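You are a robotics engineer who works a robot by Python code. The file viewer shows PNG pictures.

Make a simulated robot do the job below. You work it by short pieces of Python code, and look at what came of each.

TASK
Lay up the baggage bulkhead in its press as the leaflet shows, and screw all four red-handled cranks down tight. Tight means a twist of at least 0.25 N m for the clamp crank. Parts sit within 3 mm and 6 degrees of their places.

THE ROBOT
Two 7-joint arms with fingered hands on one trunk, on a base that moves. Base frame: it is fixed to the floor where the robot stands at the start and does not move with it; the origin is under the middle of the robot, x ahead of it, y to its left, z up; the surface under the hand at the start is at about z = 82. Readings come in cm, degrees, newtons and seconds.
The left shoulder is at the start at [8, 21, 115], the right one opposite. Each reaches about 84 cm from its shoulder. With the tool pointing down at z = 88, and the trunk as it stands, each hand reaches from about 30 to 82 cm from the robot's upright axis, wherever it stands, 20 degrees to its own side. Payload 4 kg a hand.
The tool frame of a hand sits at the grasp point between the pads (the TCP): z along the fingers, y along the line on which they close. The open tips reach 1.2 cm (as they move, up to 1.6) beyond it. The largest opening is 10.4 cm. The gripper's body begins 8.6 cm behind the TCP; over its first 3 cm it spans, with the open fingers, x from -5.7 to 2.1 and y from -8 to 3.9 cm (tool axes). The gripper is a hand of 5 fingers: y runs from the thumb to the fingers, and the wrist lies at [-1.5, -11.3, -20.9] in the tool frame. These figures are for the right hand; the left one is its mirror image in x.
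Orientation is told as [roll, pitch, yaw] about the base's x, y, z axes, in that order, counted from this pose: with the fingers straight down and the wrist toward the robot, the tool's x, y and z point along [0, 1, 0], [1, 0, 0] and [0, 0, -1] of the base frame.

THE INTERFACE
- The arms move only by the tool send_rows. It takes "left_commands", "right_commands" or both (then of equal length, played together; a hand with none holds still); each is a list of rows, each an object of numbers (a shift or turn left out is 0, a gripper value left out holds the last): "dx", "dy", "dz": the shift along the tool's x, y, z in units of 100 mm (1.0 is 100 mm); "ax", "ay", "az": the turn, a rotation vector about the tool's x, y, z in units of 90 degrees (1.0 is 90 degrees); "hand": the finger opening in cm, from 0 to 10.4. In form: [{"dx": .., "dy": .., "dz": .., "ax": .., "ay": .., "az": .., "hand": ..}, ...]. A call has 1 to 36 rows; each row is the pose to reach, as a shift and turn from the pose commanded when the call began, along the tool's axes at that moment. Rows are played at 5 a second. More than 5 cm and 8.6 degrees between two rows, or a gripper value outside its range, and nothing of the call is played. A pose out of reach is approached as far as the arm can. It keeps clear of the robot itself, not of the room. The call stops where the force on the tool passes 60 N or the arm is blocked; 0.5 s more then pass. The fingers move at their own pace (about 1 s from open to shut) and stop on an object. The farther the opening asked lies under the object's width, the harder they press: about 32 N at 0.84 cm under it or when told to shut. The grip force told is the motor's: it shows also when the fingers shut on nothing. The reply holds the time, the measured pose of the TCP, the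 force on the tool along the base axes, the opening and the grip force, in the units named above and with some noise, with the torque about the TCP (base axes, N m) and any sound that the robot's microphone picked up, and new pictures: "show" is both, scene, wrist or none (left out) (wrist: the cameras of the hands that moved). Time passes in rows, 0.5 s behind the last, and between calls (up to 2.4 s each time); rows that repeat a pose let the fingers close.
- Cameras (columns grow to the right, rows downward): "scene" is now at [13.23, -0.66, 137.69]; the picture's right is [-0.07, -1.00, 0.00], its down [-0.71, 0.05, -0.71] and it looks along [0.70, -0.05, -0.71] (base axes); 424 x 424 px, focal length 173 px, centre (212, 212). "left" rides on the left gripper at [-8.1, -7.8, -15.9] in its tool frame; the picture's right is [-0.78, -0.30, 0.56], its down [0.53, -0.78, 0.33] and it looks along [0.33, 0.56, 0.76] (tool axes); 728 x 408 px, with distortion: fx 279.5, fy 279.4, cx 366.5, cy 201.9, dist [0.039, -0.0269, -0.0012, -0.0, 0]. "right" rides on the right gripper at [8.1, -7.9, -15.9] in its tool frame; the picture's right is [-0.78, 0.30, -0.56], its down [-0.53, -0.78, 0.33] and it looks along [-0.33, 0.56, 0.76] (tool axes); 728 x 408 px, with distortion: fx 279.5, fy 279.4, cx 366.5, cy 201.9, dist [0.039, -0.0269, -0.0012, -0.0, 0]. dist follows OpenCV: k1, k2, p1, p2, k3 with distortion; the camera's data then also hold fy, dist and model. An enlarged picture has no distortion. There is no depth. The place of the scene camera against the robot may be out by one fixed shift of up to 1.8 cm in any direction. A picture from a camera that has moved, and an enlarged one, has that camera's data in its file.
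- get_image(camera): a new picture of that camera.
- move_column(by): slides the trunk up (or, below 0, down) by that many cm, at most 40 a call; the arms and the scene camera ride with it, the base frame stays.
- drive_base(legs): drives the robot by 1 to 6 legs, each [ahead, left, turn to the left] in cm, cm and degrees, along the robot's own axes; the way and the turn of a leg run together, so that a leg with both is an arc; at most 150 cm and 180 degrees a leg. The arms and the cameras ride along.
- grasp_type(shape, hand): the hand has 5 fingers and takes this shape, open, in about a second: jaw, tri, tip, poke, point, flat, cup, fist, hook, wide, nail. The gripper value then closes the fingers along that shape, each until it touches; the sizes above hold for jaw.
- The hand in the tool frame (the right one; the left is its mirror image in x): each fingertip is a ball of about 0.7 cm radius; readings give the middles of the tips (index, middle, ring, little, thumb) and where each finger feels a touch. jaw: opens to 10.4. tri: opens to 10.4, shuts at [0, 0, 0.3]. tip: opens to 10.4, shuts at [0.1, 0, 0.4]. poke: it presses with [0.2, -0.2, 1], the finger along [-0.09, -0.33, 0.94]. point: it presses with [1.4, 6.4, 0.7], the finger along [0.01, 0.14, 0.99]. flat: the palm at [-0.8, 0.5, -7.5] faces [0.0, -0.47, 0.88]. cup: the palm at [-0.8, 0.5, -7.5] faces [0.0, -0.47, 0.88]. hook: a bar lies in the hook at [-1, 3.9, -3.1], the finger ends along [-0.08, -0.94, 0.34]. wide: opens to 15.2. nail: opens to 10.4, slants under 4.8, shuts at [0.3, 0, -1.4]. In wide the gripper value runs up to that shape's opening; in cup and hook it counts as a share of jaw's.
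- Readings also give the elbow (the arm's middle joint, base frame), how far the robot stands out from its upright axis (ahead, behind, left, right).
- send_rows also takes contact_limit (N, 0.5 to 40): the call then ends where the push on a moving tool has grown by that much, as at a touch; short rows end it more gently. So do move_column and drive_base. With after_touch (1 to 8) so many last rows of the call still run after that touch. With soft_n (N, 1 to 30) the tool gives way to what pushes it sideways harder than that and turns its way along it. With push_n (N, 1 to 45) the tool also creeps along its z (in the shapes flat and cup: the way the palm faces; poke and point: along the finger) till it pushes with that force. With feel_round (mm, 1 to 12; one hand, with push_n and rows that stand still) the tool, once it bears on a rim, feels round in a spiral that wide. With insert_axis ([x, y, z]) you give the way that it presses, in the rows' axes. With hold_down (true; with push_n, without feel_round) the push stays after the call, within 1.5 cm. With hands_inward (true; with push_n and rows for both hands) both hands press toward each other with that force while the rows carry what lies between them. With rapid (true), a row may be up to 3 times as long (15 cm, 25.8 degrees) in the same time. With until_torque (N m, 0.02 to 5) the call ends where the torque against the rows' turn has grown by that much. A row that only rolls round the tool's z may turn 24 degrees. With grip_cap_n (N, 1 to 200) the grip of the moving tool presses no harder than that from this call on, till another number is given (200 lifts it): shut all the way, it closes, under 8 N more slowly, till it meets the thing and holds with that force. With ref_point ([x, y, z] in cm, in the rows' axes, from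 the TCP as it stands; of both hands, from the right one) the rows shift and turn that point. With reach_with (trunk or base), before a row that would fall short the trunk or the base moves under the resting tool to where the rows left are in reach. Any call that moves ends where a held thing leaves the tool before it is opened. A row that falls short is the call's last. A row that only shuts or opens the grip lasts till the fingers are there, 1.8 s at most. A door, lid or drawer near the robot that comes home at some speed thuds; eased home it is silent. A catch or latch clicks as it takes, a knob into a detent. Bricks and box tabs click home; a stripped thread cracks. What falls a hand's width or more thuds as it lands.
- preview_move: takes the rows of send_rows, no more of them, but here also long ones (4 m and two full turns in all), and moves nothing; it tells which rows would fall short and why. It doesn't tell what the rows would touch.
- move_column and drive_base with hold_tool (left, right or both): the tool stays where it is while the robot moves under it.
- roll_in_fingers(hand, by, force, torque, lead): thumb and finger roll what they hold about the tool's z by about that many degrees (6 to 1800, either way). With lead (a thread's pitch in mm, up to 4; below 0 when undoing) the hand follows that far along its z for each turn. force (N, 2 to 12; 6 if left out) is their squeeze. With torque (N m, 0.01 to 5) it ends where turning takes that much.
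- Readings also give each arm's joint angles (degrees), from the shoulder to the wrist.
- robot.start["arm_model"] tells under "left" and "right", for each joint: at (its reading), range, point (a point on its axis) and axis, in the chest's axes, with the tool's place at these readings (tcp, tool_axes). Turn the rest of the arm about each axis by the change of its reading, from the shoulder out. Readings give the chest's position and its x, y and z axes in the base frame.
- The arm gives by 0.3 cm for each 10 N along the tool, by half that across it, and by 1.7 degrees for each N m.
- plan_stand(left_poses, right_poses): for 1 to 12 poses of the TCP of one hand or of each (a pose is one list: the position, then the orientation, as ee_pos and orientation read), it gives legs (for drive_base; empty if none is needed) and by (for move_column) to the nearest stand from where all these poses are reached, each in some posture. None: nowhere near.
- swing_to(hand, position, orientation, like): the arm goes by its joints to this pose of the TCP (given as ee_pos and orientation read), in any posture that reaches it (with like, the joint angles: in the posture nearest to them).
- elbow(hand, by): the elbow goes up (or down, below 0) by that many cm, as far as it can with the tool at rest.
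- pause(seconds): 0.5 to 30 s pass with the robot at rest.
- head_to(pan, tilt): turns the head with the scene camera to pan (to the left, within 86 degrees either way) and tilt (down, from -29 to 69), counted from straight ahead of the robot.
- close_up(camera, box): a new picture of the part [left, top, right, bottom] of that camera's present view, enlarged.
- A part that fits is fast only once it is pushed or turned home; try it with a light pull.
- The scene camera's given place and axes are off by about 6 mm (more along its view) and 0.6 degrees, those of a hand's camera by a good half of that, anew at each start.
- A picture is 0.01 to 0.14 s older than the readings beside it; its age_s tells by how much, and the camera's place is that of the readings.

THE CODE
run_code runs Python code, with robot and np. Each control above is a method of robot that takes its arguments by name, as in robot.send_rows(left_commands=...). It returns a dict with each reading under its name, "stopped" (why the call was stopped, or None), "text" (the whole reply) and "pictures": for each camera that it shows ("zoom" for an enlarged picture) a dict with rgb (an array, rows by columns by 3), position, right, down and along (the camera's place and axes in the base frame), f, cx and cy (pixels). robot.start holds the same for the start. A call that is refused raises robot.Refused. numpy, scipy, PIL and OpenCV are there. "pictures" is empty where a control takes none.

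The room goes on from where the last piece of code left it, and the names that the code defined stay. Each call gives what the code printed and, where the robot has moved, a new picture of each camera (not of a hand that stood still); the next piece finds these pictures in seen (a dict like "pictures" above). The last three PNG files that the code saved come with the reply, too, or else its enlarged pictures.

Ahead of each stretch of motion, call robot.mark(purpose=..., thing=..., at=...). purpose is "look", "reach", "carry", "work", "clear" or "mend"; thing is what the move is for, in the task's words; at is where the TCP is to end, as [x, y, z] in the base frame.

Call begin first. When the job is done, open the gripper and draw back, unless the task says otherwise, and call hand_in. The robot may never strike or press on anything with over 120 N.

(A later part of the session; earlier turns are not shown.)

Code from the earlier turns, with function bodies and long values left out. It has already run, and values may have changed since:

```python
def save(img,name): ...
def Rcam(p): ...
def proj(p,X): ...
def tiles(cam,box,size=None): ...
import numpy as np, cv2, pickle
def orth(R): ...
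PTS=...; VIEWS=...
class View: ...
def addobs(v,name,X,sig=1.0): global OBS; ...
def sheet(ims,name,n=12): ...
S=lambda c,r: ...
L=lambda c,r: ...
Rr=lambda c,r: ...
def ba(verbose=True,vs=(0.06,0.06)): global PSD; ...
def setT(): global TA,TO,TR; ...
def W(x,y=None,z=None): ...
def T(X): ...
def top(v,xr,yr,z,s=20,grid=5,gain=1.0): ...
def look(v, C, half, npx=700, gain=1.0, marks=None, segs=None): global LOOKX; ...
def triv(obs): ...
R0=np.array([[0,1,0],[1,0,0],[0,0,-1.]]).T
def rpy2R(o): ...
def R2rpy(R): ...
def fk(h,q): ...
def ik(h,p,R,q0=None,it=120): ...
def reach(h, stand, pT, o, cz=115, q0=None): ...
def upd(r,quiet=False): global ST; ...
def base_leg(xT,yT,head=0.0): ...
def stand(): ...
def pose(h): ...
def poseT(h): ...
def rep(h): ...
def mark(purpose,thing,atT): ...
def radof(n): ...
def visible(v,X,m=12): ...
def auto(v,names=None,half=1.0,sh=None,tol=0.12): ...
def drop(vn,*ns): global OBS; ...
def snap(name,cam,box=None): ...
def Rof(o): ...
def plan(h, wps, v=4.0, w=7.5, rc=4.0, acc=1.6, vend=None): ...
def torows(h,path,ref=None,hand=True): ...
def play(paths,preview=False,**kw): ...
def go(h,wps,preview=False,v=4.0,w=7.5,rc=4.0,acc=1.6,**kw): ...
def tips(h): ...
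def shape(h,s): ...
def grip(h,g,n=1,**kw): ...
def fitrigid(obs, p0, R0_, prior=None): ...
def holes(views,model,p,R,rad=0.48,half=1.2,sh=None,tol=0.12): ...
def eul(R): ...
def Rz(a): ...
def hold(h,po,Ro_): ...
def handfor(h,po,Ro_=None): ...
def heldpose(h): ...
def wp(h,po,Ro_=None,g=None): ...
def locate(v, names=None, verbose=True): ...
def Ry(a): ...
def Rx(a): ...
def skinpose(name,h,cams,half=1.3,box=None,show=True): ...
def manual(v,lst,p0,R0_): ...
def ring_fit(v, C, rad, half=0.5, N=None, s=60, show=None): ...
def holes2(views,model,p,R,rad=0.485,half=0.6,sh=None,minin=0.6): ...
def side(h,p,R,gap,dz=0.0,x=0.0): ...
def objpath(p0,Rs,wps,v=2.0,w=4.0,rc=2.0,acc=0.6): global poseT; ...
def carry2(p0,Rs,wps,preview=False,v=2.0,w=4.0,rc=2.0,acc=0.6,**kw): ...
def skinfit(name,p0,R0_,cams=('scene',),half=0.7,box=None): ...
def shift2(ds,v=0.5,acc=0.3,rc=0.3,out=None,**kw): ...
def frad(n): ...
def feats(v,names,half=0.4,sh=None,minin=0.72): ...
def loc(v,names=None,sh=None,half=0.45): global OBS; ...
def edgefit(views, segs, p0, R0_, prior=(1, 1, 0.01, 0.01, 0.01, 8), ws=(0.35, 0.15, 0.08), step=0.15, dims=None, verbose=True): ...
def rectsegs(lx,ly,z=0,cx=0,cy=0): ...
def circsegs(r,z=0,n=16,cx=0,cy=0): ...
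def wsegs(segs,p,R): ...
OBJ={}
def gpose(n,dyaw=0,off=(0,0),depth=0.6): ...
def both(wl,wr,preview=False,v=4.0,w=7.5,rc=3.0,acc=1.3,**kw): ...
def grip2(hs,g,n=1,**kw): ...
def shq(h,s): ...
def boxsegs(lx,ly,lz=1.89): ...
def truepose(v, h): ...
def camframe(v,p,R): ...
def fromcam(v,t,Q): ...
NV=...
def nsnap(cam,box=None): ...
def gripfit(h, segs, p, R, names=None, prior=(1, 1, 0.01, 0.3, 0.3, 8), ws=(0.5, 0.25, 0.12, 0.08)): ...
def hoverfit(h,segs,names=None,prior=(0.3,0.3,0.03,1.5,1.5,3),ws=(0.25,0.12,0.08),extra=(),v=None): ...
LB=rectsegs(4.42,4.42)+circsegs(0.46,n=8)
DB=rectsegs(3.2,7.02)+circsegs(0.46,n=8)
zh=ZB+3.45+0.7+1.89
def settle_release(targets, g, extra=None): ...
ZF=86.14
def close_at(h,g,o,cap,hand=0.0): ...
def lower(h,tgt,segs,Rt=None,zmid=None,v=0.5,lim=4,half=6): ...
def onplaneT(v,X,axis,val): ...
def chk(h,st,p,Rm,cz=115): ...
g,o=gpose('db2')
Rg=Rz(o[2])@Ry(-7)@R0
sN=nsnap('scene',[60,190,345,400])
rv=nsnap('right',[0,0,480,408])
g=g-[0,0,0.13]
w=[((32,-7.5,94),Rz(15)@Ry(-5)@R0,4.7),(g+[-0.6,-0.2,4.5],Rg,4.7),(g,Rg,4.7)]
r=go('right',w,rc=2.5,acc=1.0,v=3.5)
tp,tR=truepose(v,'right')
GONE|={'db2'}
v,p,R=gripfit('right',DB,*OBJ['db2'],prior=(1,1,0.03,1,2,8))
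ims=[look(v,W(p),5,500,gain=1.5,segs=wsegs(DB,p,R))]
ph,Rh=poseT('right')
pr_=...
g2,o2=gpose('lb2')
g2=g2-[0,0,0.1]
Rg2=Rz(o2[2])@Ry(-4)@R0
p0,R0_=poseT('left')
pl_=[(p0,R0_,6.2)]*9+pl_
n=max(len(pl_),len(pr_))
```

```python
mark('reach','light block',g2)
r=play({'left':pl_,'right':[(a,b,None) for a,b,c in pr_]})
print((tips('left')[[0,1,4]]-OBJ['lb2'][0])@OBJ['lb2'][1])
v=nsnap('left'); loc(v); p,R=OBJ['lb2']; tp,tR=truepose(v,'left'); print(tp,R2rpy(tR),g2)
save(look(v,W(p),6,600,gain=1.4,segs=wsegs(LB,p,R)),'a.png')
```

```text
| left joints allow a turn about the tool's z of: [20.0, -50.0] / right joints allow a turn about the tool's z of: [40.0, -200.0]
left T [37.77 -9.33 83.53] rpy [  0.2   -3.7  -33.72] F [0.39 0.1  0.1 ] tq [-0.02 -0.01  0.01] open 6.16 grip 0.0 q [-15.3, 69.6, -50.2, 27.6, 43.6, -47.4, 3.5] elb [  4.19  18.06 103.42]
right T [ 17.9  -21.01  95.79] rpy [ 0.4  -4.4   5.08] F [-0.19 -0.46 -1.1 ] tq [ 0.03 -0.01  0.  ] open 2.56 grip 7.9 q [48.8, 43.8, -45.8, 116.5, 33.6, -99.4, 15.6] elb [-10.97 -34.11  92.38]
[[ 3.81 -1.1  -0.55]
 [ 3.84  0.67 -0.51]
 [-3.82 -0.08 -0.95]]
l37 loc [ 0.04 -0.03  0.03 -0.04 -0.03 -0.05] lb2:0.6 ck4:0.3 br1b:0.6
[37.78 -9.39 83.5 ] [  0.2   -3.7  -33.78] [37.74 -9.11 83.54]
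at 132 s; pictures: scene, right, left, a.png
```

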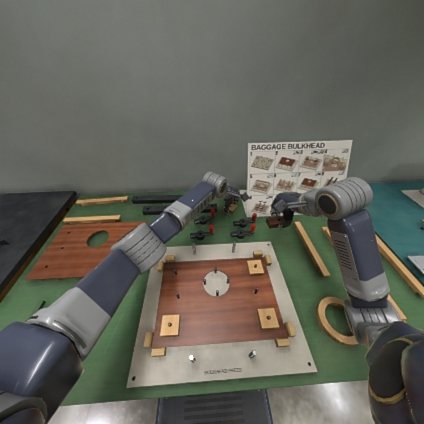

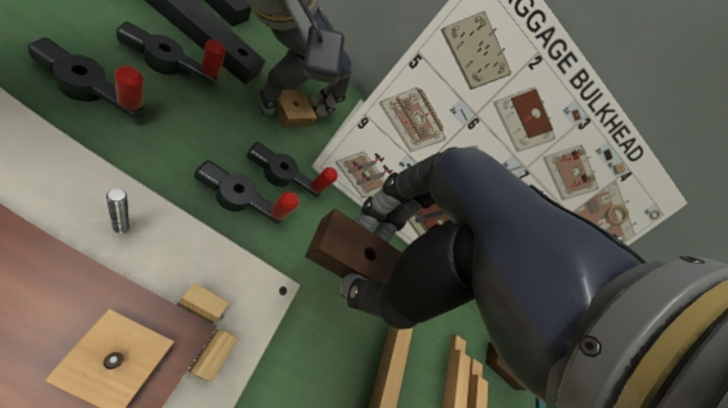

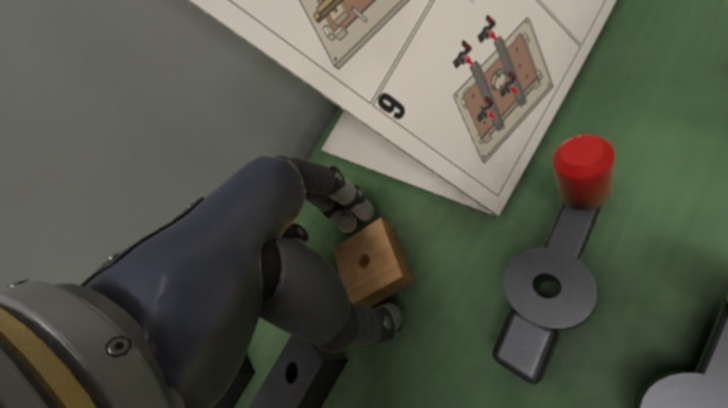

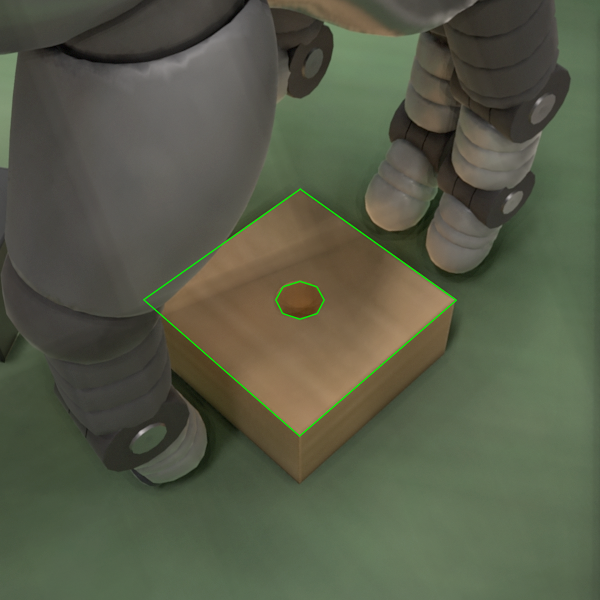

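```python
p,R=poseT('left')
mark('carry','light block',(7.25,12.6,86))
close_at('left',p+[0,0,0.12],R,8)
GONE|={'lb2'}
v,p,R=gripfit('left',LB,*OBJ['lb2'],prior=(1,1,0.03,1,2,8)); save(look(v,W(p),5,500,gain=1.5,segs=wsegs(LB,p,R)),'a.png')
for st in [(-41,-8),(-42,-6),(-43,-10)]:
    print(st)
    chk('right',st,(0.2,11.4,85.8),Ry(-7)@R0); chk('right',st,gpose('db1')[0],Rof(gpose('db1')[1])); chk('right',st,(0.2,-11.4,85.8),R0)
w=[wp('left',p+[-0.3,0.2,7.5],R),wp('left',(19,19,93),Rz(-3))]
r=go('left',w,rc=3,acc=1.0)
```

```text
left T [37.83 -9.34 83.59] rpy [  0.2   -3.7  -33.72] F [ 0.95  0.34 -0.3 ] tq [-0.01  0.06 -0.01] open 3.74 grip 7.9 q [-15.2, 69.7, -50.2, 27.7, 43.6, -47.6, 3.5] elb [  4.19  18.06 103.42]
  tips [[-0.89, 2.43, 0.39], [0.93, 2.39, 0.4], [0.0, -3.05, 0.33]] touch [[-0.91, 1.89, 0.47], [0.94, 1.82, 0.42], None, None, [-0.03, -2.59, 0.44]]
l38 loc [ 0.1  -0.13 -0.05 -0.03 -0.02 -0.02] ck4:0.1 br1b:0.1
fit [37.62 -8.98 83.88] [  0.01  -0.53 -33.  ]  inl ['8 9 5 5 9 9 9 9 9 9 9 9']
(-41, -8)
right err 0.01 q [ -31.   52.  -58.   77.   -1. -101.   79.] elb [-12.33 -18.65  95.81] wrist [-13.62   9.89 105.18] cam [ -9.53  19.5  100.62]
right err 0.00 q [ 43.  62. -38.  40.  42. -60. -15.] elb [-14.87 -47.53  99.8 ] wrist [ 13.51 -56.3  104.5 ] cam [ 18.08 -47.16  99.48]
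right err 0.00 q [  19.   30.  -68.  116.   -0. -104.   52.] elb [-19.78 -35.46  88.81] wrist [-11.15 -12.9  106.72] cam [ -7.65  -3.3  101.7 ]
(-42, -6)
right err 0.00 q [ -27.   50.  -59.   80.   -1. -101.   77.] elb [-13.09 -18.46  95.19] wrist [-13.62   9.9  105.18] cam [ -9.53  19.5  100.62]
right err 0.01 q [ 41.  67. -37.  31.  45. -57. -20.] elb [-14.44 -45.52 101.68] wrist [ 13.5  -56.29 104.5 ] cam [ 18.08 -47.16  99.48]
right err 0.02 q [  24.   29.  -68.  117.    1. -102.   48.] elb [-21.8  -34.37  88.56] wrist [-11.16 -12.9  106.72] cam [ -7.65  -3.3  101.7 ]
(-43, -10)
right err 0.00 q [-33.  56. -57.  69.   1. -97.  79.] elb [-13.9  -19.1   97.23] wrist [-13.62   9.9  105.18] cam [ -9.53  19.5  100.62]
right err 0.00 q [ 39.  64. -38.  37.  41. -58. -13.] elb [-15.28 -48.53 100.61] wrist [ 13.5 -56.3 104.5] cam [ 18.08 -47.16  99.48]
right err 0.00 q [  13.   35.  -65.  110.    2. -103.   55.] elb [-19.31 -36.51  89.98] wrist [-11.15 -12.9  106.72] cam [ -7.65  -3.3  101.7 ]
| left joints allow a turn about the tool's z of: [210.0, -40.0]
left T [19.02 18.96 92.43] rpy [ 0.1  -3.2  -3.52] F [-0.17 -0.15  0.2 ] tq [-0.01 -0.01 -0.03] open 3.65 grip 7.7 q [41.3, 45.4, -59.3, 114.1, 25.0, -95.6, 32.1] elb [-8.29 38.8  93.25]
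at 138 s; pictures: scene, left, a.png
```

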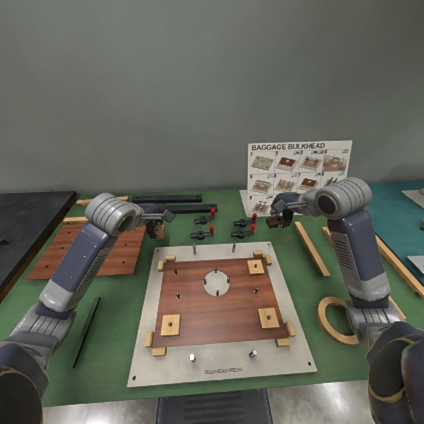

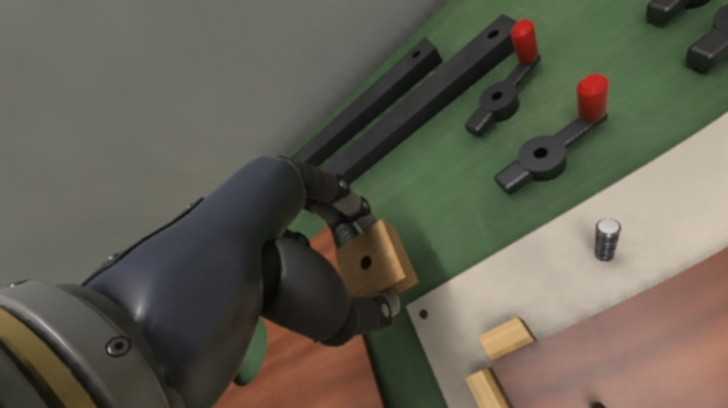

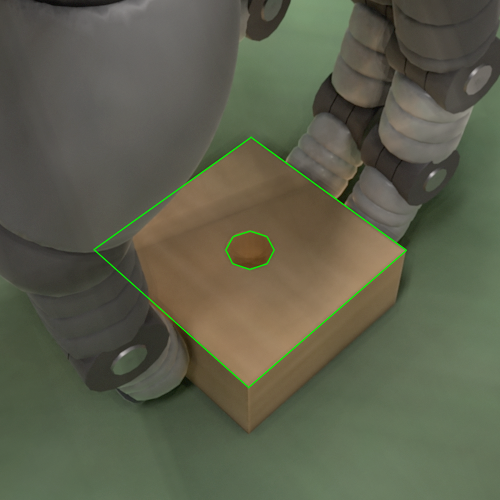

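```python
mark('carry','light block',(7.25,12.6,89.5))
r=upd(robot.drive_base(legs=[base_leg(-43.5,-8)])); print(stand(),r['stopped']); rep('left'); rep('right')
r=go('left',[wp('left',(7.25,12.75,zh+1.2)),wp('left',(7.25,12.75,zh))],rc=1,acc=1.0)
v,p,R=hoverfit('left',LB); save(look(v,W(p)-[0,0,1.5],6,500,gain=1.3,segs=wsegs(LB,p,R)),'a.png')
```

```text
[-43.63  -7.69   0.28] None
left T [ 6.65  8.48 92.5 ] rpy [-0.1  -3.3  -3.62] F [-0.31 -0.39 -0.5 ] tq [ 0.01 -0.01  0.04] open 3.61 grip 8.3 q [41.3, 45.3, -59.2, 114.0, 25.1, -95.4, 32.2] elb [-20.87  28.21  93.29]
right T [  5.34 -31.51  95.71] rpy [ 0.2  -4.3   5.18] F [ 0.05 -0.19 -0.9 ] tq [-0.    0.01  0.01] open 2.46 grip 8.0 q [49.4, 44.3, -46.7, 116.2, 34.1, -99.1, 15.9] elb [-23.47 -44.62  92.74]
| left joints allow a turn about the tool's z of: [210.0, -50.0]
left T [ 7.36 12.49 89.61] rpy [ 0.1  -3.   -0.82] F [0.05 0.22 0.5 ] tq [0.03 0.01 0.01] open 3.61 grip 8.0 q [48.5, 40.1, -60.7, 111.6, 22.6, -89.8, 26.4] elb [-24.29  28.55  91.35]
l39 loc [ 0.02 -0.07  0.04 -0.02  0.   -0.01] scBL:0.3 ck1:0.4 br1a:0.4 br2a:0.1 qF:1.4 qB:0.8 qR:2.1 sBL:0.5 sBR:0.2
fit [ 7.1  12.52 89.87] [-1.08  0.65  0.31]  inl ['9 6 6 6 9 9 9 9 9 9 9 9']
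   slip [ 0.05 -0.03  0.02] [-1.21  0.67  0.38]
at 141 s; pictures: scene, right, left, a.png
```

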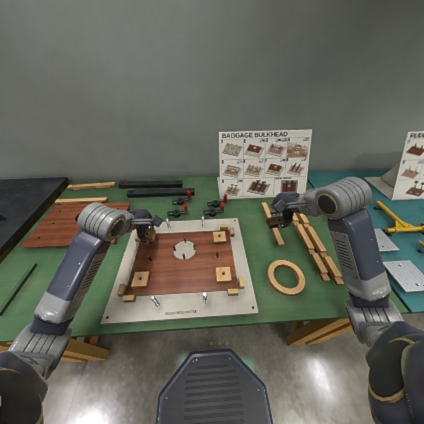

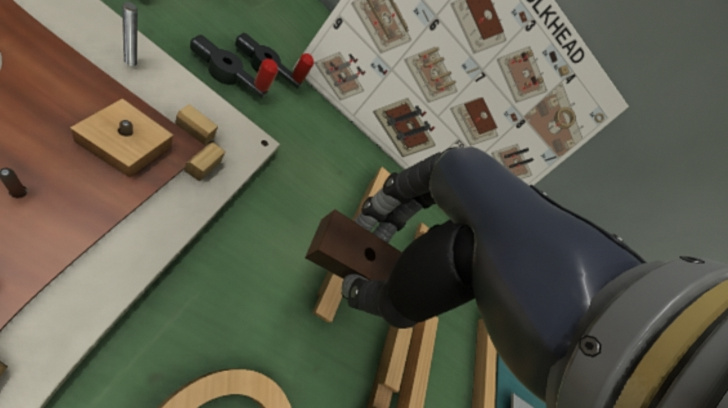

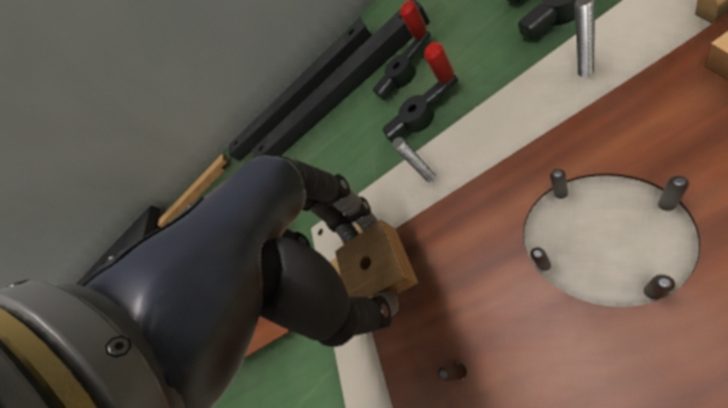

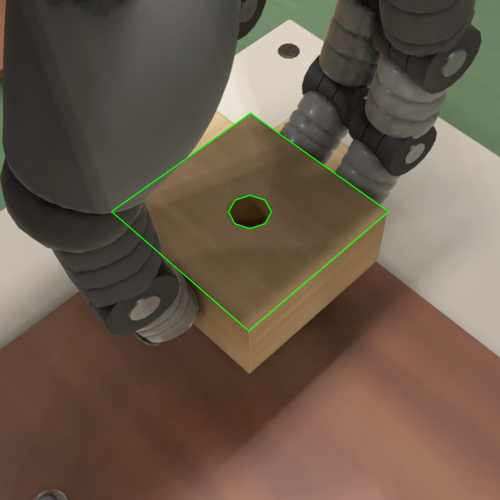

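```python
tl=np.array([7.19,12.69,ZF])
mark('carry','light block',tl)
v,p,R=lower('left',tl,rectsegs(4.42,4.42))
```

```text
| left joints allow a turn about the tool's z of: [210.0, -60.0]
left T [ 7.59 12.75 86.03] rpy [ 1.2  -3.6  -0.92] F [-0.07  0.29  0.  ] tq [-0.02  0.04  0.01] open 3.78 grip 7.7 q [52.4, 34.4, -65.9, 109.8, 17.3, -83.4, 24.1] elb [-26.88  27.53  90.05]
l40 loc [ 0.05 -0.   -0.1   0.04 -0.02 -0.05] scBL:0.2 ck1:0.2 ck2:0.1 br1a:0.4 br2a:0.3 br2b:0.5 pBL:0.8 qF:1.5 qL:0.9 qR:1.9 sBL:0.4
fit [ 7.23 12.8  86.18] [ 0.19 -0.01 -0.1 ]  inl ['8 7 7 5']
   slip [-0.    0.06  0.02] [ 0.28 -0.13 -0.44]
at 143 s; pictures: scene, left, a.png
```

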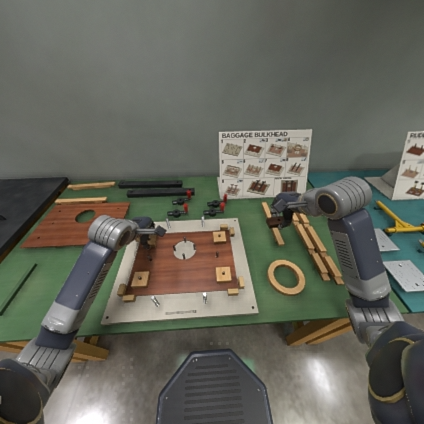

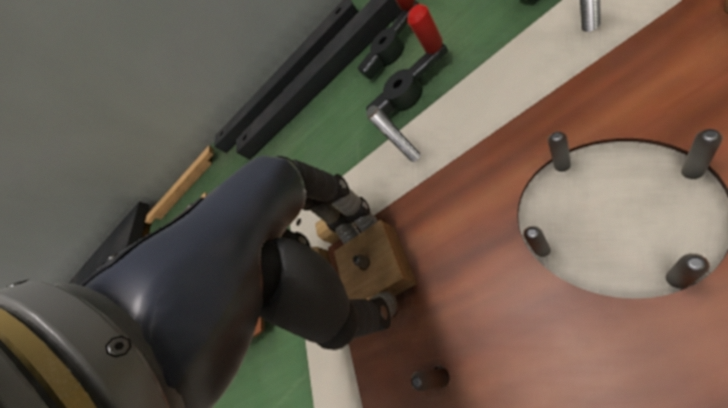

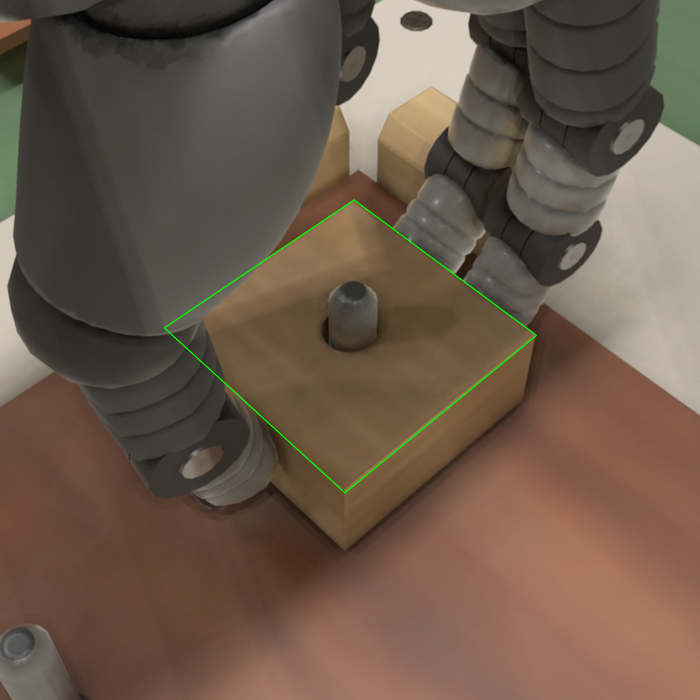

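```python
mark('clear','light block',poseT('left')[0]+[0,0,9])
p,_=heldpose('left')
r=settle_release({'left':(np.r_[tl[:2]+[-0.03,-0.02],p[2]-0.03],Rz(0.0))},5.3)
p0,R0_=poseT('left')
pl_=plan('left',[(p0+[-0.15,0,4.5],None,5.3),((6,38,96),(0,0,0),6.2)],rc=2.5,acc=1.2)
v=nsnap('right'); loc(v); v,p,R=hoverfit('right',DB,v=v)
pr_=plan('right',[wp('right',(0,11.4,zh+2.2)),wp('right',(0,11.4,zh))],rc=1.5,acc=1.0)
p0,R0_=poseT('right'); pr_=[(p0,R0_,None)]*3+[(a,b,None) for a,b,c in pr_]
play({'left':pl_,'right':pr_},preview=True)
mark('carry','dark block',(0.3,11.4,89.5))
r=play({'left':pl_,'right':pr_})
v,p,R=hoverfit('right',DB); save(look(v,W(p)-[0,0,1.5],7,600,gain=1.4,segs=wsegs(DB,p,R)),'a.png')
sv=nsnap('scene',[100,170,300,325]); locate(sv)
edgefit([sv,v],rectsegs(4.42,4.42),np.array([7.25,12.75,ZF]),np.eye(3));
```

```text
left T [ 7.49 12.67 85.86] rpy [ 1.3  -3.7  -0.82] F [-0.7  -0.07  0.  ] tq [-0.02 -0.05 -0.03] open 5.22 grip 0.2 q [52.3, 34.3, -66.0, 109.8, 17.1, -83.4, 24.3] elb [-26.7   27.56  89.64]
r41 loc [ 0.04 -0.02  0.11  0.06  0.03 -0.01] scBR:0.2 ck3:0.5 ck4:0.3 pBR:1.5 pMR:1.0 sBR:0.2
fit [  4.94 -31.5   96.25] [-0.72  2.    4.87]  inl ['8 3 6 9 9 9 9 9 9 9 9 9']
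   slip [-0.08  0.05  0.04] [-0.38 -0.44 -0.69]
20 rows: every row is in reach
left fingertips at the last pose, as now bent (base frame): [[96.4, 36.0, 95.5], [96.8, 37.7, 95.6], [93.4, 40.3, 101.4], [93.6, 41.5, 102.2], [90.1, 38.5, 95.6]]
right fingertips at the last pose, as now bent (base frame): [[83.3, 13.7, 89.1], [83.0, 11.9, 89.1], [79.7, 11.0, 95.8], [79.3, 9.8, 96.3], [79.0, 13.8, 88.8]]
| left joints allow a turn about the tool's z of: [100.0, -70.0] / right joints allow a turn about the tool's z of: [30.0, -170.0]
left T [ 6.19 37.98 95.76] rpy [-0.3   0.1  -0.02] F [0.29 0.07 0.8 ] tq [0.02 0.   0.01] open 6.11 grip 0.1 q [69.4, 56.5, -42.0, 90.0, 52.0, -91.8, -8.5] elb [-27.8   36.52  97.28]
right T [ 0.31 11.25 89.39] rpy [ 0.7  -6.3   0.48] F [-0.27  0.65 -0.2 ] tq [-0.    0.01  0.  ] open 2.5 grip 7.9 q [-27.5, 57.4, -58.0, 78.0, 4.5, -101.7, 76.0] elb [-12.41 -18.78  98.02]
r42 loc [-0.11  0.09 -0.08  0.07  0.05 -0.03] scBL:0.4 B1:0.2 B2:0.1 ck1:0.0 ck2:0.1 br1b:0.3 br2b:0.2
fit [-0.   11.19 89.78] [1.54 0.4  2.04]  inl ['8 3 6 9 4 9 9 9 9 4 4 9']
   slip [ 0.05 -0.09 -0.04] [1.62 0.52 1.81]
s43 scFL(0.00,0.01) scBL(0.00,0.01) scFR(0.00,0.01) scBR(-0.01,0.01)
s43 located [ 0.    0.01 -0.   -0.01 -0.01  0.  ] res mm [ 0.    0.    0.02 -0.01  0.01  0.02 -0.03 -0.01]
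fit [ 7.16 12.7  86.14] [-0.    0.   -0.24]  inl ['1 2 2 1', '9 4 8 9']
at 150 s; pictures: scene, right, left, a.png
```

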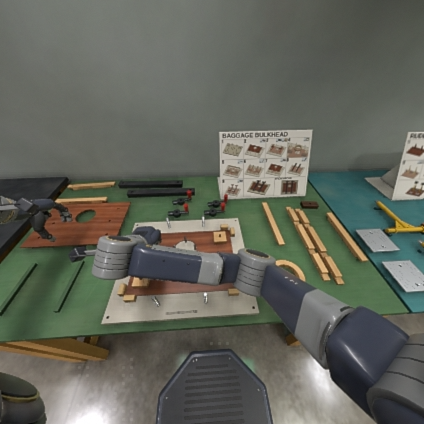

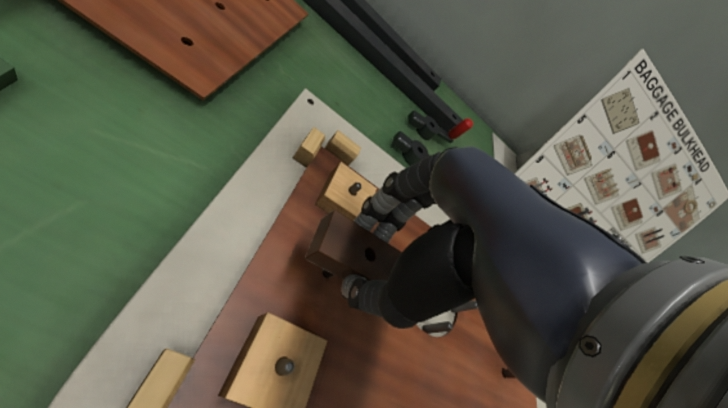

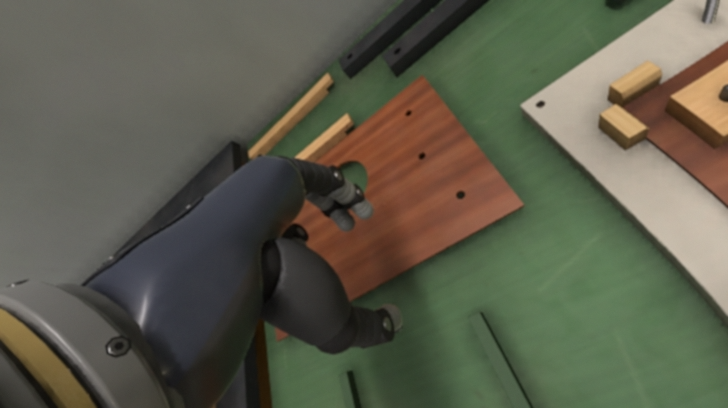

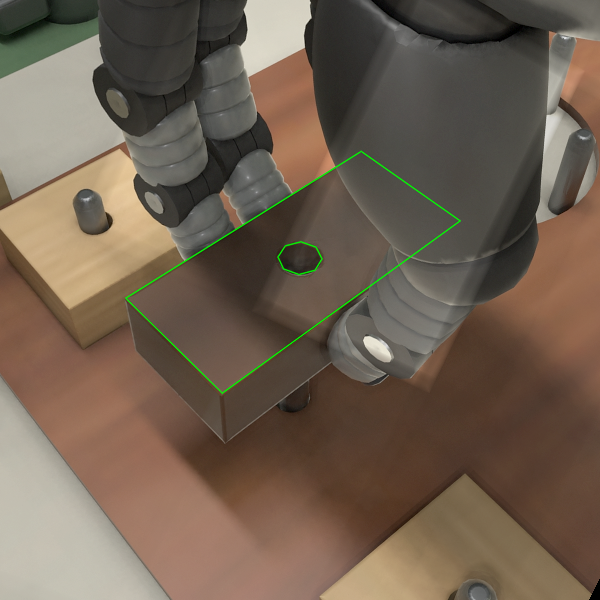

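```python
lib17=r'''
def equalize(ts,cam):
    full=robot.get_image(camera=cam)['pictures'][cam]
    for t in ts:
        h,w=t['rgb'].shape[:2]; u,v=np.meshgrid(np.linspace(20,w-20,40),np.linspace(20,h-20,24))
        D=np.stack([(u-t['cx'])/t['f'],(v-t['cy'])/t['f'],np.ones_like(u)],-1)@Rcam(t)
        uv=proj(full,t['position']+30*D).astype(np.float32)-0.5
        a=cv2.remap(full['rgb'],uv[...,0],uv[...,1],cv2.INTER_LINEAR,borderMode=cv2.BORDER_REPLICATE).astype(float)
        b=cv2.remap(cv2.blur(t['rgb'],(7,7)),u.astype(np.float32),v.astype(np.float32),cv2.INTER_LINEAR).astype(float)
        g=np.median(((a+3)/(b+3)).reshape(-1,3),axis=0)
        t['rgb']=np.clip(t['rgb']*g,0,255).astype(np.uint8)
    return ts
def snap(name,cam,box=None):
    if box is None: box={'scene':[0,0,424,424],'left':[120,0,728,408],'right':[0,0,608,408]}[cam]
    ts=tiles(cam,box)
    if cam!='scene': ts=equalize(ts,cam)
    for k in list(VIEWS):
        if k[1:].isdigit() and 16<int(k[1:])<NV[0]-25 and k not in KEEP: VIEWS[k].raw=[]
    return View(name,cam,ts)
if 'KEEP' not in globals(): KEEP={'s33','r34','r17'}
'''
open('lib17.py','w').write(lib17); exec(lib17)
src=open('lib13.py').read(); 
def feats(v,names,half=0.4,sh=None,minin=0.72):
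    got=[]
    for n in names:
        if n in GONE or not visible(v,PTS[n],25): continue
        if v.cam=='scene' and n[0] in 'pq': continue
        s=[]; rad=frad(n); C,r,inl=ring_fit(v,PTS[n],rad,half,s=60 if rad>0.3 else 100,show=s); ok=inl>=(minin if rad>0.3 else 0.62) and abs(r-rad)<(0.045 if rad>0.3 else 0.025)
        if sh is not None:
            cv2.putText(s[0],'%s %s %.2f %.2f%s'%(v.name,n,r,inl,'' if ok else ' X'),(1,11),0,0.36,(0,255,255),1); sh.append(s[0])
        if ok: addobs(v,n,C,1.5); got.append(n)
    return got
tr_=np.array([0,11.4,ZF])
mark('carry','dark block',tr_)
v,p,R=lower('right',tr_,rectsegs(3.2,7.02),half=7)
```

```text
| right joints allow a turn about the tool's z of: [70.0, -170.0]
right T [ 0.33 11.57 85.76] rpy [-0.8  -6.7  -1.72] F [-0.1  -0.02  0.8 ] tq [-0.04  0.03  0.03] open 2.42 grip 7.8 q [-29.4, 54.8, -59.2, 73.2, 1.7, -99.4, 79.3] elb [-13.74 -18.47  96.76]
r44 loc [-0.05  0.12 -0.11  0.01  0.07  0.06] scBL:0.6 ck1:0.2 ck2:0.2 br1b:0.4 br2b:0.4 pBL:0.5
fit [ 0.03 11.47 86.14] [ 0.04 -0.23 -1.35]  inl ['7 2 5 9']
   slip [0.   0.05 0.01] [-0.04 -0.28 -1.02]
at 152 s; pictures: scene, right, a.png
```

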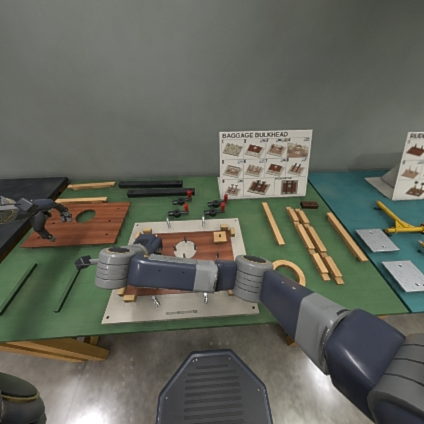

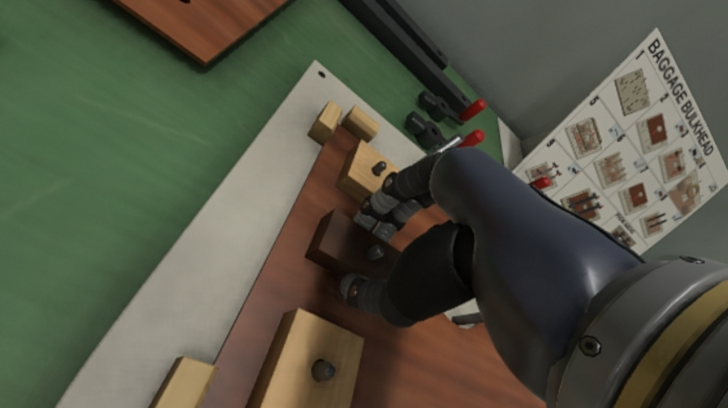

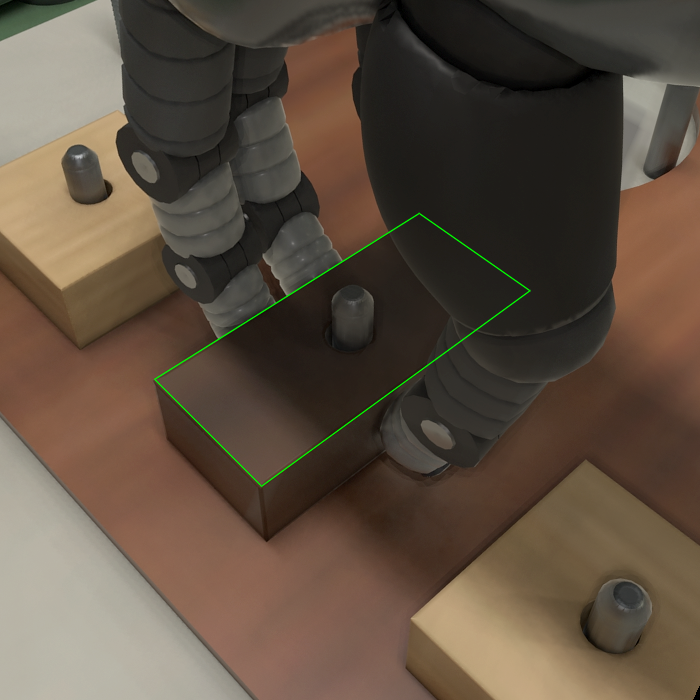

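```python
mark('clear','dark block',poseT('right')[0]+[0,0,6])
p,_=heldpose('right')
r=settle_release({'right':(np.r_[0.02,11.42,p[2]],Rz(-0.1))},4.2)
p0,_=poseT('right')
OBJ['db1']=(T(PTS['db1']),OBJ['db1'][1]); g,o=gpose('db1')
w=[(p0+[0,0,6.5],None,4.2),((6,-25,93),(0,0,-3),4.7),(g+[-1,1.5,5.5],o,4.7),(g,o,4.7)]
go('right',w,preview=True)
mark('reach','dark block',g)
r=go('right',w,rc=3,acc=1.2)
print((tips('right')[[0,1,4]]-OBJ['db1'][0])@OBJ['db1'][1])
sv=nsnap('scene',[100,170,300,325]); locate(sv); ims=[]
for c,sg in [((7.25,12.75),rectsegs(4.42,4.42)),((0,11.4),rectsegs(3.2,7.02)),((-7.25,12.75),rectsegs(4.42,4.42))]:
    p,R=edgefit([sv],sg,np.r_[c,ZF],np.eye(3))
save(top(sv,(-16,16),(-20,20),ZF,s=25,grid=0),'a.png')
```

```text
right T [ 0.36 11.52 85.77] rpy [-0.6  -6.4  -0.42] F [ 1.43 -0.36  2.7 ] tq [0.06 0.08 0.  ] open 4.61 grip 0.0 q [-28.7, 54.6, -59.3, 73.9, 2.1, -98.7, 78.1] elb [-13.5  -18.45  96.76]
25 rows: every row is in reach
right fingertips at the last pose, as now bent (base frame): [[91.8, -58.3, 83.4], [91.2, -60.0, 83.4], [87.3, -60.2, 89.5], [86.8, -61.3, 90.1], [85.7, -57.0, 83.5]]
| right joints allow a turn about the tool's z of: [70.0, -20.0]
right T [ 25.08 -56.03  83.76] rpy [ 0.    0.   -6.42] F [ 0.15 -0.58  0.1 ] tq [-0.02  0.03  0.04] open 4.65 grip 0.1 q [38.4, 67.1, -35.0, 30.1, 43.1, -56.6, -18.5] elb [-15.34 -46.39 101.71]
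[[ 3.16  1.04 -0.57]
 [ 3.23 -0.84 -0.55]
 [-2.88  0.05 -0.43]]
s45 scFL(-0.00,0.02) scBL(-0.00,0.01) scFR(0.00,0.01) scBR(-0.01,0.01)
s45 located [ 0.01  0.01 -0.   -0.01 -0.    0.  ] res mm [ 0.01 -0.01  0.   -0.    0.02  0.03 -0.03 -0.01]
fit [ 7.16 12.67 86.15] [ 0.   -0.   -0.38]  inl ['9 9 9 8']
fit [ 0.05 11.43 86.15] [ 0.   -0.   -0.73]  inl ['9 9 9 9']
fit [-7.2  12.7  86.14] [ 0.   -0.   -0.56]  inl ['9 9 9 9']
at 160 s; pictures: scene, right, a.png
```

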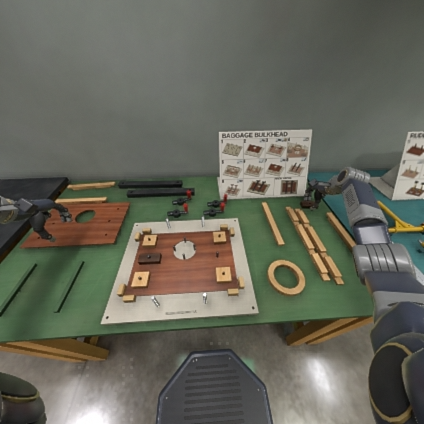

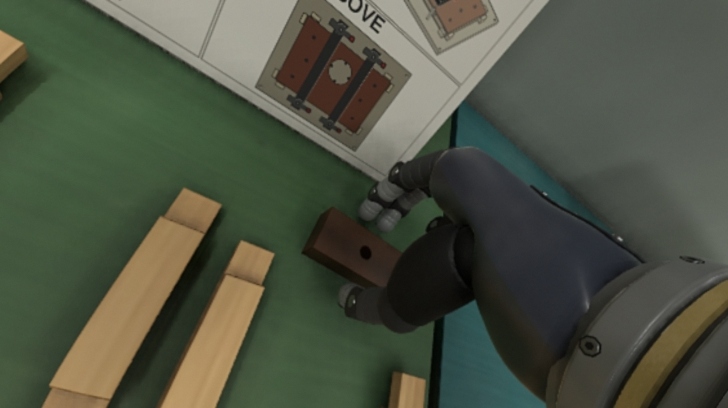

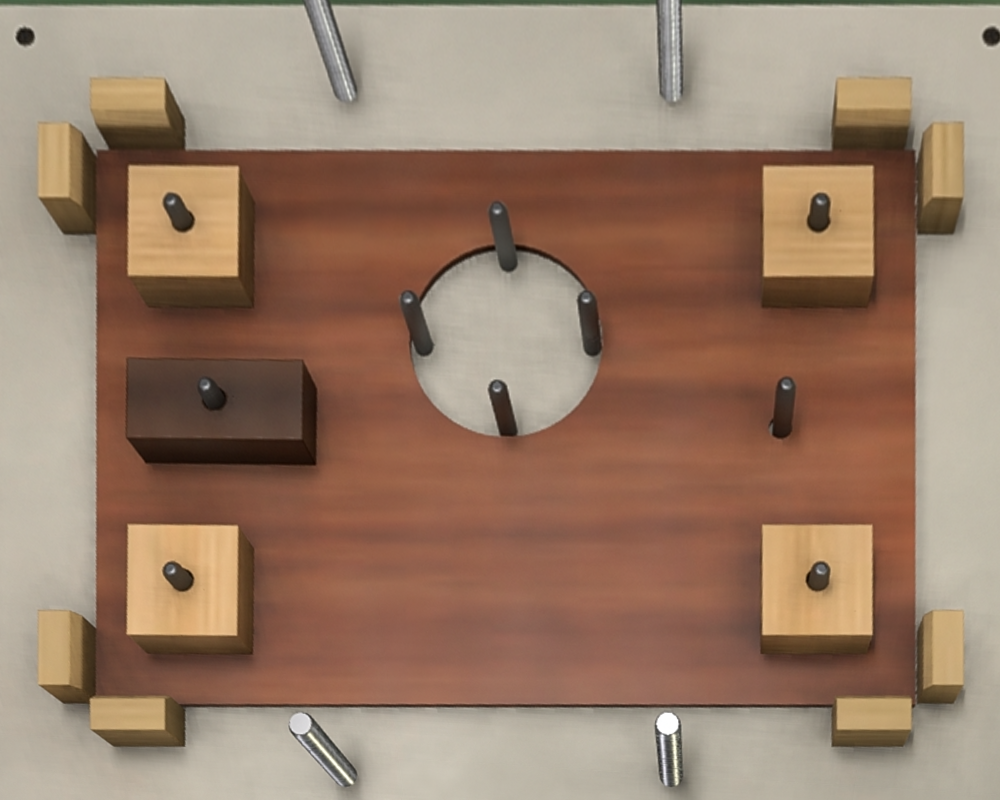

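```python
sR=nsnap('scene',[55,170,365,325]); loc(sR); KEEP.add(sR.name)
g,o=gpose('db1')
mark('carry','dark block',(0,-11.4,86))
close_at('right',g,o,8)
GONE|={'db1'}
v,p,R=gripfit('right',DB,*OBJ['db1'],prior=(1,1,0.03,1,1,8)); ims=[look(v,W(p),5,500,gain=1.5,segs=wsegs(DB,p,R))]; KEEP.add(v.name); rRail=v
wr=[wp('right',np.r_[p[:2]+[-0.5,0.5],zh],R),wp('right',(0,-11.4,zh+2)),wp('right',(0,-11.4,zh))]
r=go('right',wr,rc=2.5,acc=1.1)
v,p,R=hoverfit('right',DB); ims.append(look(v,W(p)-[0,0,1.5],7,500,gain=1.4,segs=wsegs(DB,p,R)))
sheet(ims,'a.png',2)
```

```text
s46 loc [ 0.   -0.01 -0.    0.   -0.    0.01] scFL:0.3 scFR:0.3 B1:0.3 ck1:0.1 ck3:0.3 ck4:0.3 sBR:1.3 sFL:0.2 sFR:0.1
right T [ 24.62 -56.21  83.68] rpy [ 0.1   0.   -6.42] F [-0.53  0.48 -0.1 ] tq [ 0.   -0.02  0.02] open 2.79 grip 7.9 q [38.8, 66.4, -35.1, 31.2, 42.8, -56.9, -18.2] elb [-15.2  -46.37 101.68]
  tips [[0.73, 2.17, 0.35], [-0.87, 2.08, 0.43], [0.03, -2.09, 0.35]] touch [[0.84, 1.63, 0.41], [-0.85, 1.59, 0.38], None, None, [0.08, -1.67, 0.22]]
r47 loc [0. 0. 0. 0. 0. 0.] 
fit [ 25.03 -56.11  83.9 ] [-0.33  0.55 -9.3 ]  inl ['9 1 6 9 9 9 9 9 9 9 9 9']
| right joints allow a turn about the tool's z of: [10.0, -230.0]
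right T [ -0.14 -11.31  89.37] rpy [ 0.3  -0.6   2.68] F [-0.34  0.12 -0.2 ] tq [0.03 0.02 0.  ] open 2.69 grip 7.9 q [17.1, 37.9, -62.1, 116.3, 7.7, -106.1, 49.4] elb [-19.09 -35.29  90.77]
r48 loc [ 0.05  0.02 -0.09  0.03  0.01 -0.03] ck1:0.4 ck3:0.3 ck4:0.2 pML:0.8 pFR:0.5 qF:2.4 qB:0.6 qL:1.3
fit [ -0.16 -11.42  89.58] [ 2.3  -0.21  2.3 ]  inl ['8 3 5 9 9 9 9 9 9 9 9 9']
   slip [-0.09 -0.11  0.02] [ 2.27 -0.31  2.63]
at 167 s; pictures: scene, right, a.png
```

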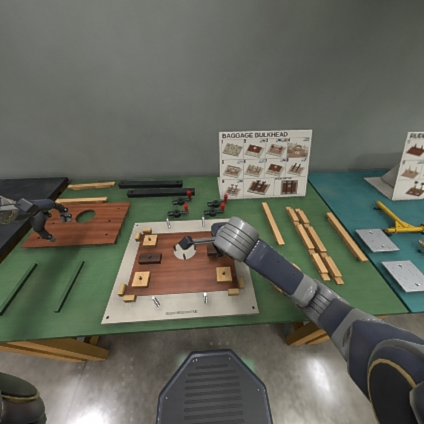

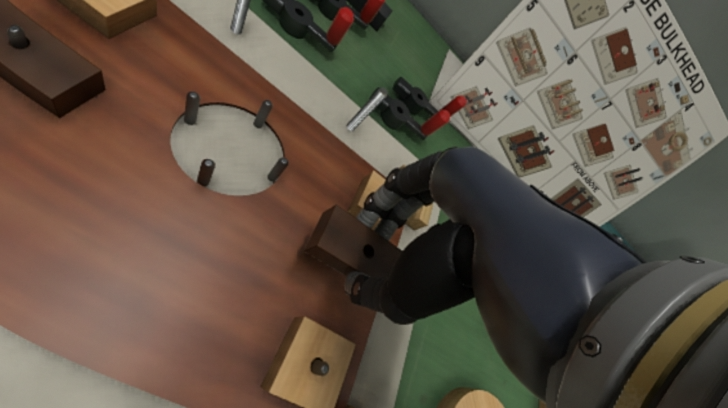

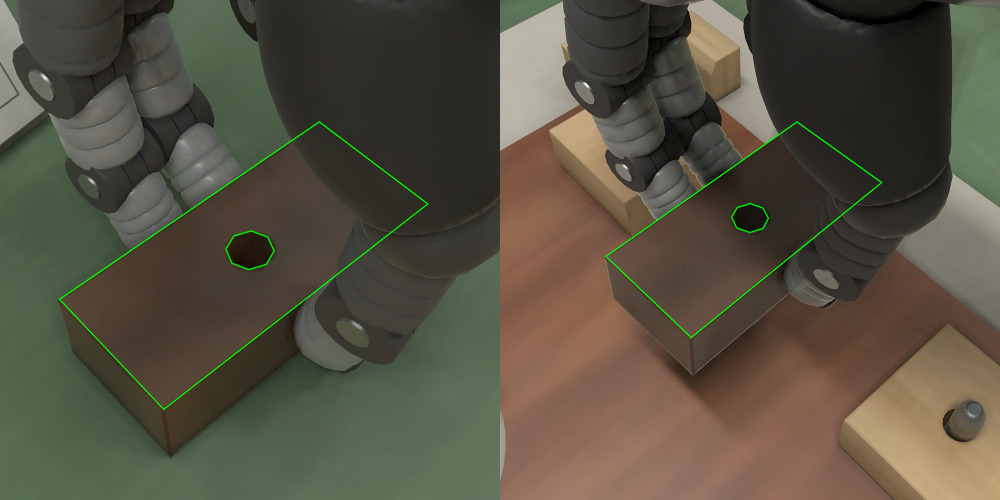

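```python
tr_=np.array([0,-11.4,ZF])
mark('carry','dark block',tr_)
v,p,R=lower('right',tr_,rectsegs(3.2,7.02),half=7,zmid=89.35)
```

```text
| right joints allow a turn about the tool's z of: [20.0, -240.0]
right T [  0.1  -11.37  85.9 ] rpy [-2.   -0.2   0.28] F [ 0.05  0.63 -0.3 ] tq [ 0.   -0.04 -0.02] open 2.77 grip 7.9 q [18.5, 34.9, -67.3, 112.8, 2.7, -103.0, 51.6] elb [-20.21 -35.75  89.96]
r49 loc [ 0.09  0.07 -0.14 -0.05 -0.07  0.06] ck3:0.1 ck4:0.2 pFR:0.5 qF:1.2 qB:0.3 qL:0.3 qR:0.3 sBR:0.7
fit [  0.06 -11.37  86.2 ] [ 0.58  0.46 -0.89]  inl ['8 2 5 9']
   slip [0.01 0.06 0.  ] [ 0.65  0.3  -1.01]
at 169 s; pictures: scene, right, a.png
```

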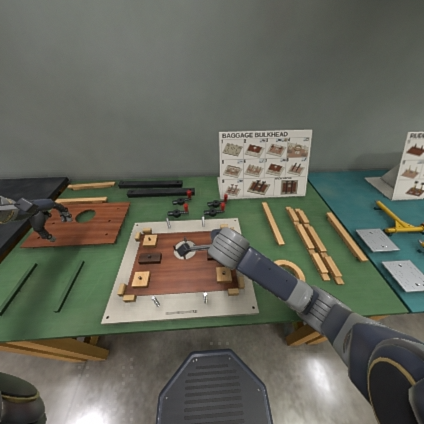

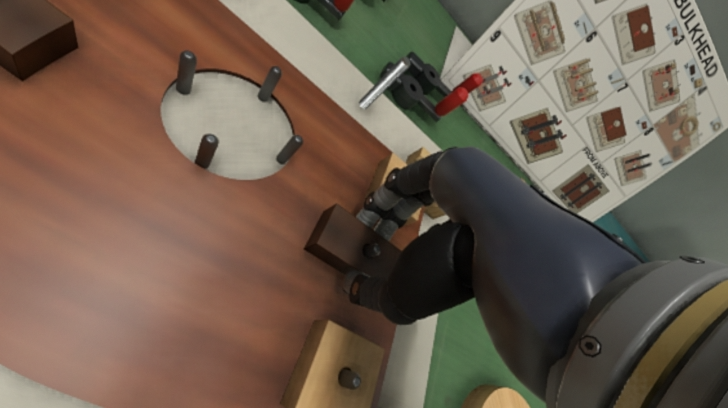

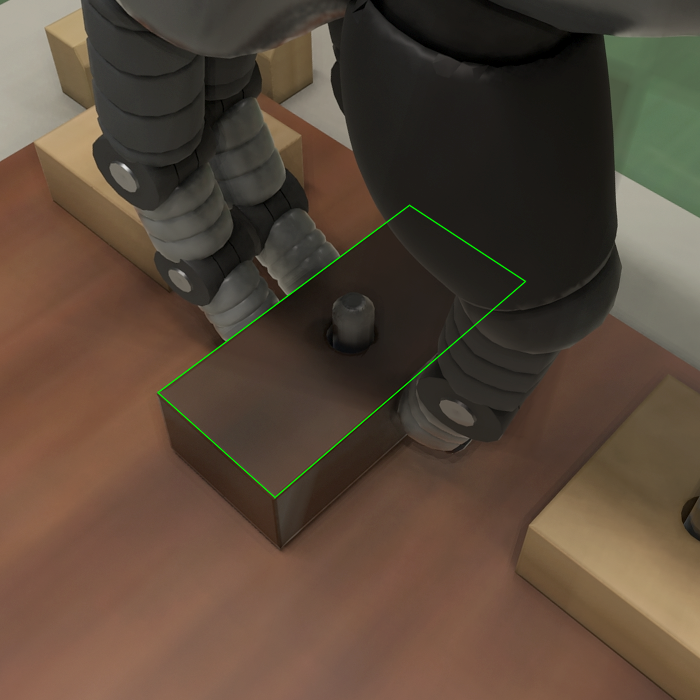

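```python
mark('clear','dark block',poseT('right')[0]+[0,0,6])
p,_=heldpose('right')
r=settle_release({'right':(np.r_[0.02,-11.4,p[2]-0.04],Rz(0.1))},4.1)
RING=circsegs(5.6,n=32)+circsegs(4.0,n=32)
p,R=edgefit([sR],RING,np.r_[OBJ['ring'][0][:2],83.91],np.eye(3),prior=(1,1,0.01,0.01,0.01,0.01),verbose=False); print(p); OBJ['ring']=(p,R)
g,o=gpose('ring',dyaw=25,off=(4.75,0),depth=0.8)
p0,_=poseT('right')
w=[(p0+[0,0,5.5],None,4.1),(g+[0,0.5,5.5],o,3.5),(g,o,3.5)]
go('right',w,preview=True)
mark('reach','ring',g)
r=go('right',w,rc=2.5,acc=1.1)
tp=tips('right')[[0,1,4]]-OBJ['ring'][0]; print(np.hypot(tp[:,0],tp[:,1]),tp[:,2])
sv=nsnap('scene',[100,170,300,325]); locate(sv); ims=[]
for c,sg in [((7.25,-12.75),rectsegs(4.42,4.42)),((0,-11.4),rectsegs(3.2,7.02)),((-7.25,-12.75),rectsegs(4.42,4.42))]:
    p,R=edgefit([sv],sg,np.r_[c,ZF],np.eye(3))
save(top(sv,(-16,16),(-20,20),ZF,s=25,grid=0),'a.png')
```

```text
right T [  0.11 -11.4   85.85] rpy [-2.5  -0.6   1.38] F [ 0.7   0.07 -0.7 ] tq [-0.01  0.01  0.03] open 3.87 grip 0.1 q [18.9, 34.8, -67.9, 112.9, 2.3, -102.6, 50.7] elb [-20.38 -35.77  89.82]
[ -8.07 -32.87  83.92]
11 rows: every row is in reach
right fingertips at the last pose, as now bent (base frame): [[69.6, -25.3, 83.2], [69.9, -27.0, 83.2], [66.8, -29.2, 89.3], [66.9, -30.3, 89.9], [64.2, -27.3, 83.3]]
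| right joints allow a turn about the tool's z of: [110.0, -200.0]
right T [ -3.82 -31.01  83.67] rpy [-0.4  -0.2  25.18] F [ 0.32 -0.44  0.3 ] tq [-0.    0.04  0.03] open 3.4 grip 0.0 q [83.7, 10.8, -67.3, 122.4, 32.2, -93.6, -27.8] elb [-36.6  -33.78  85.36]
[7.22 7.2  2.1 ] [-0.62 -0.65 -0.56]
s50 scFL(-0.00,0.02) scBL(0.00,0.01) scFR(0.00,0.01) scBR(-0.00,0.01)
s50 located [ 0.01  0.01  0.   -0.01 -0.    0.  ] res mm [ 0.01 -0.01 -0.01 -0.    0.01  0.02 -0.01 -0.01]
fit [  7.15 -12.74  86.15] [-0.   -0.    0.26]  inl ['9 9 9 8']
fit [ -0.01 -11.33  86.14] [-0. -0.  0.]  inl ['9 6 9 9']
fit [ -7.2  -12.7   86.14] [-0.   -0.    0.07]  inl ['9 9 9 9']
at 174 s; pictures: scene, right, a.png
```

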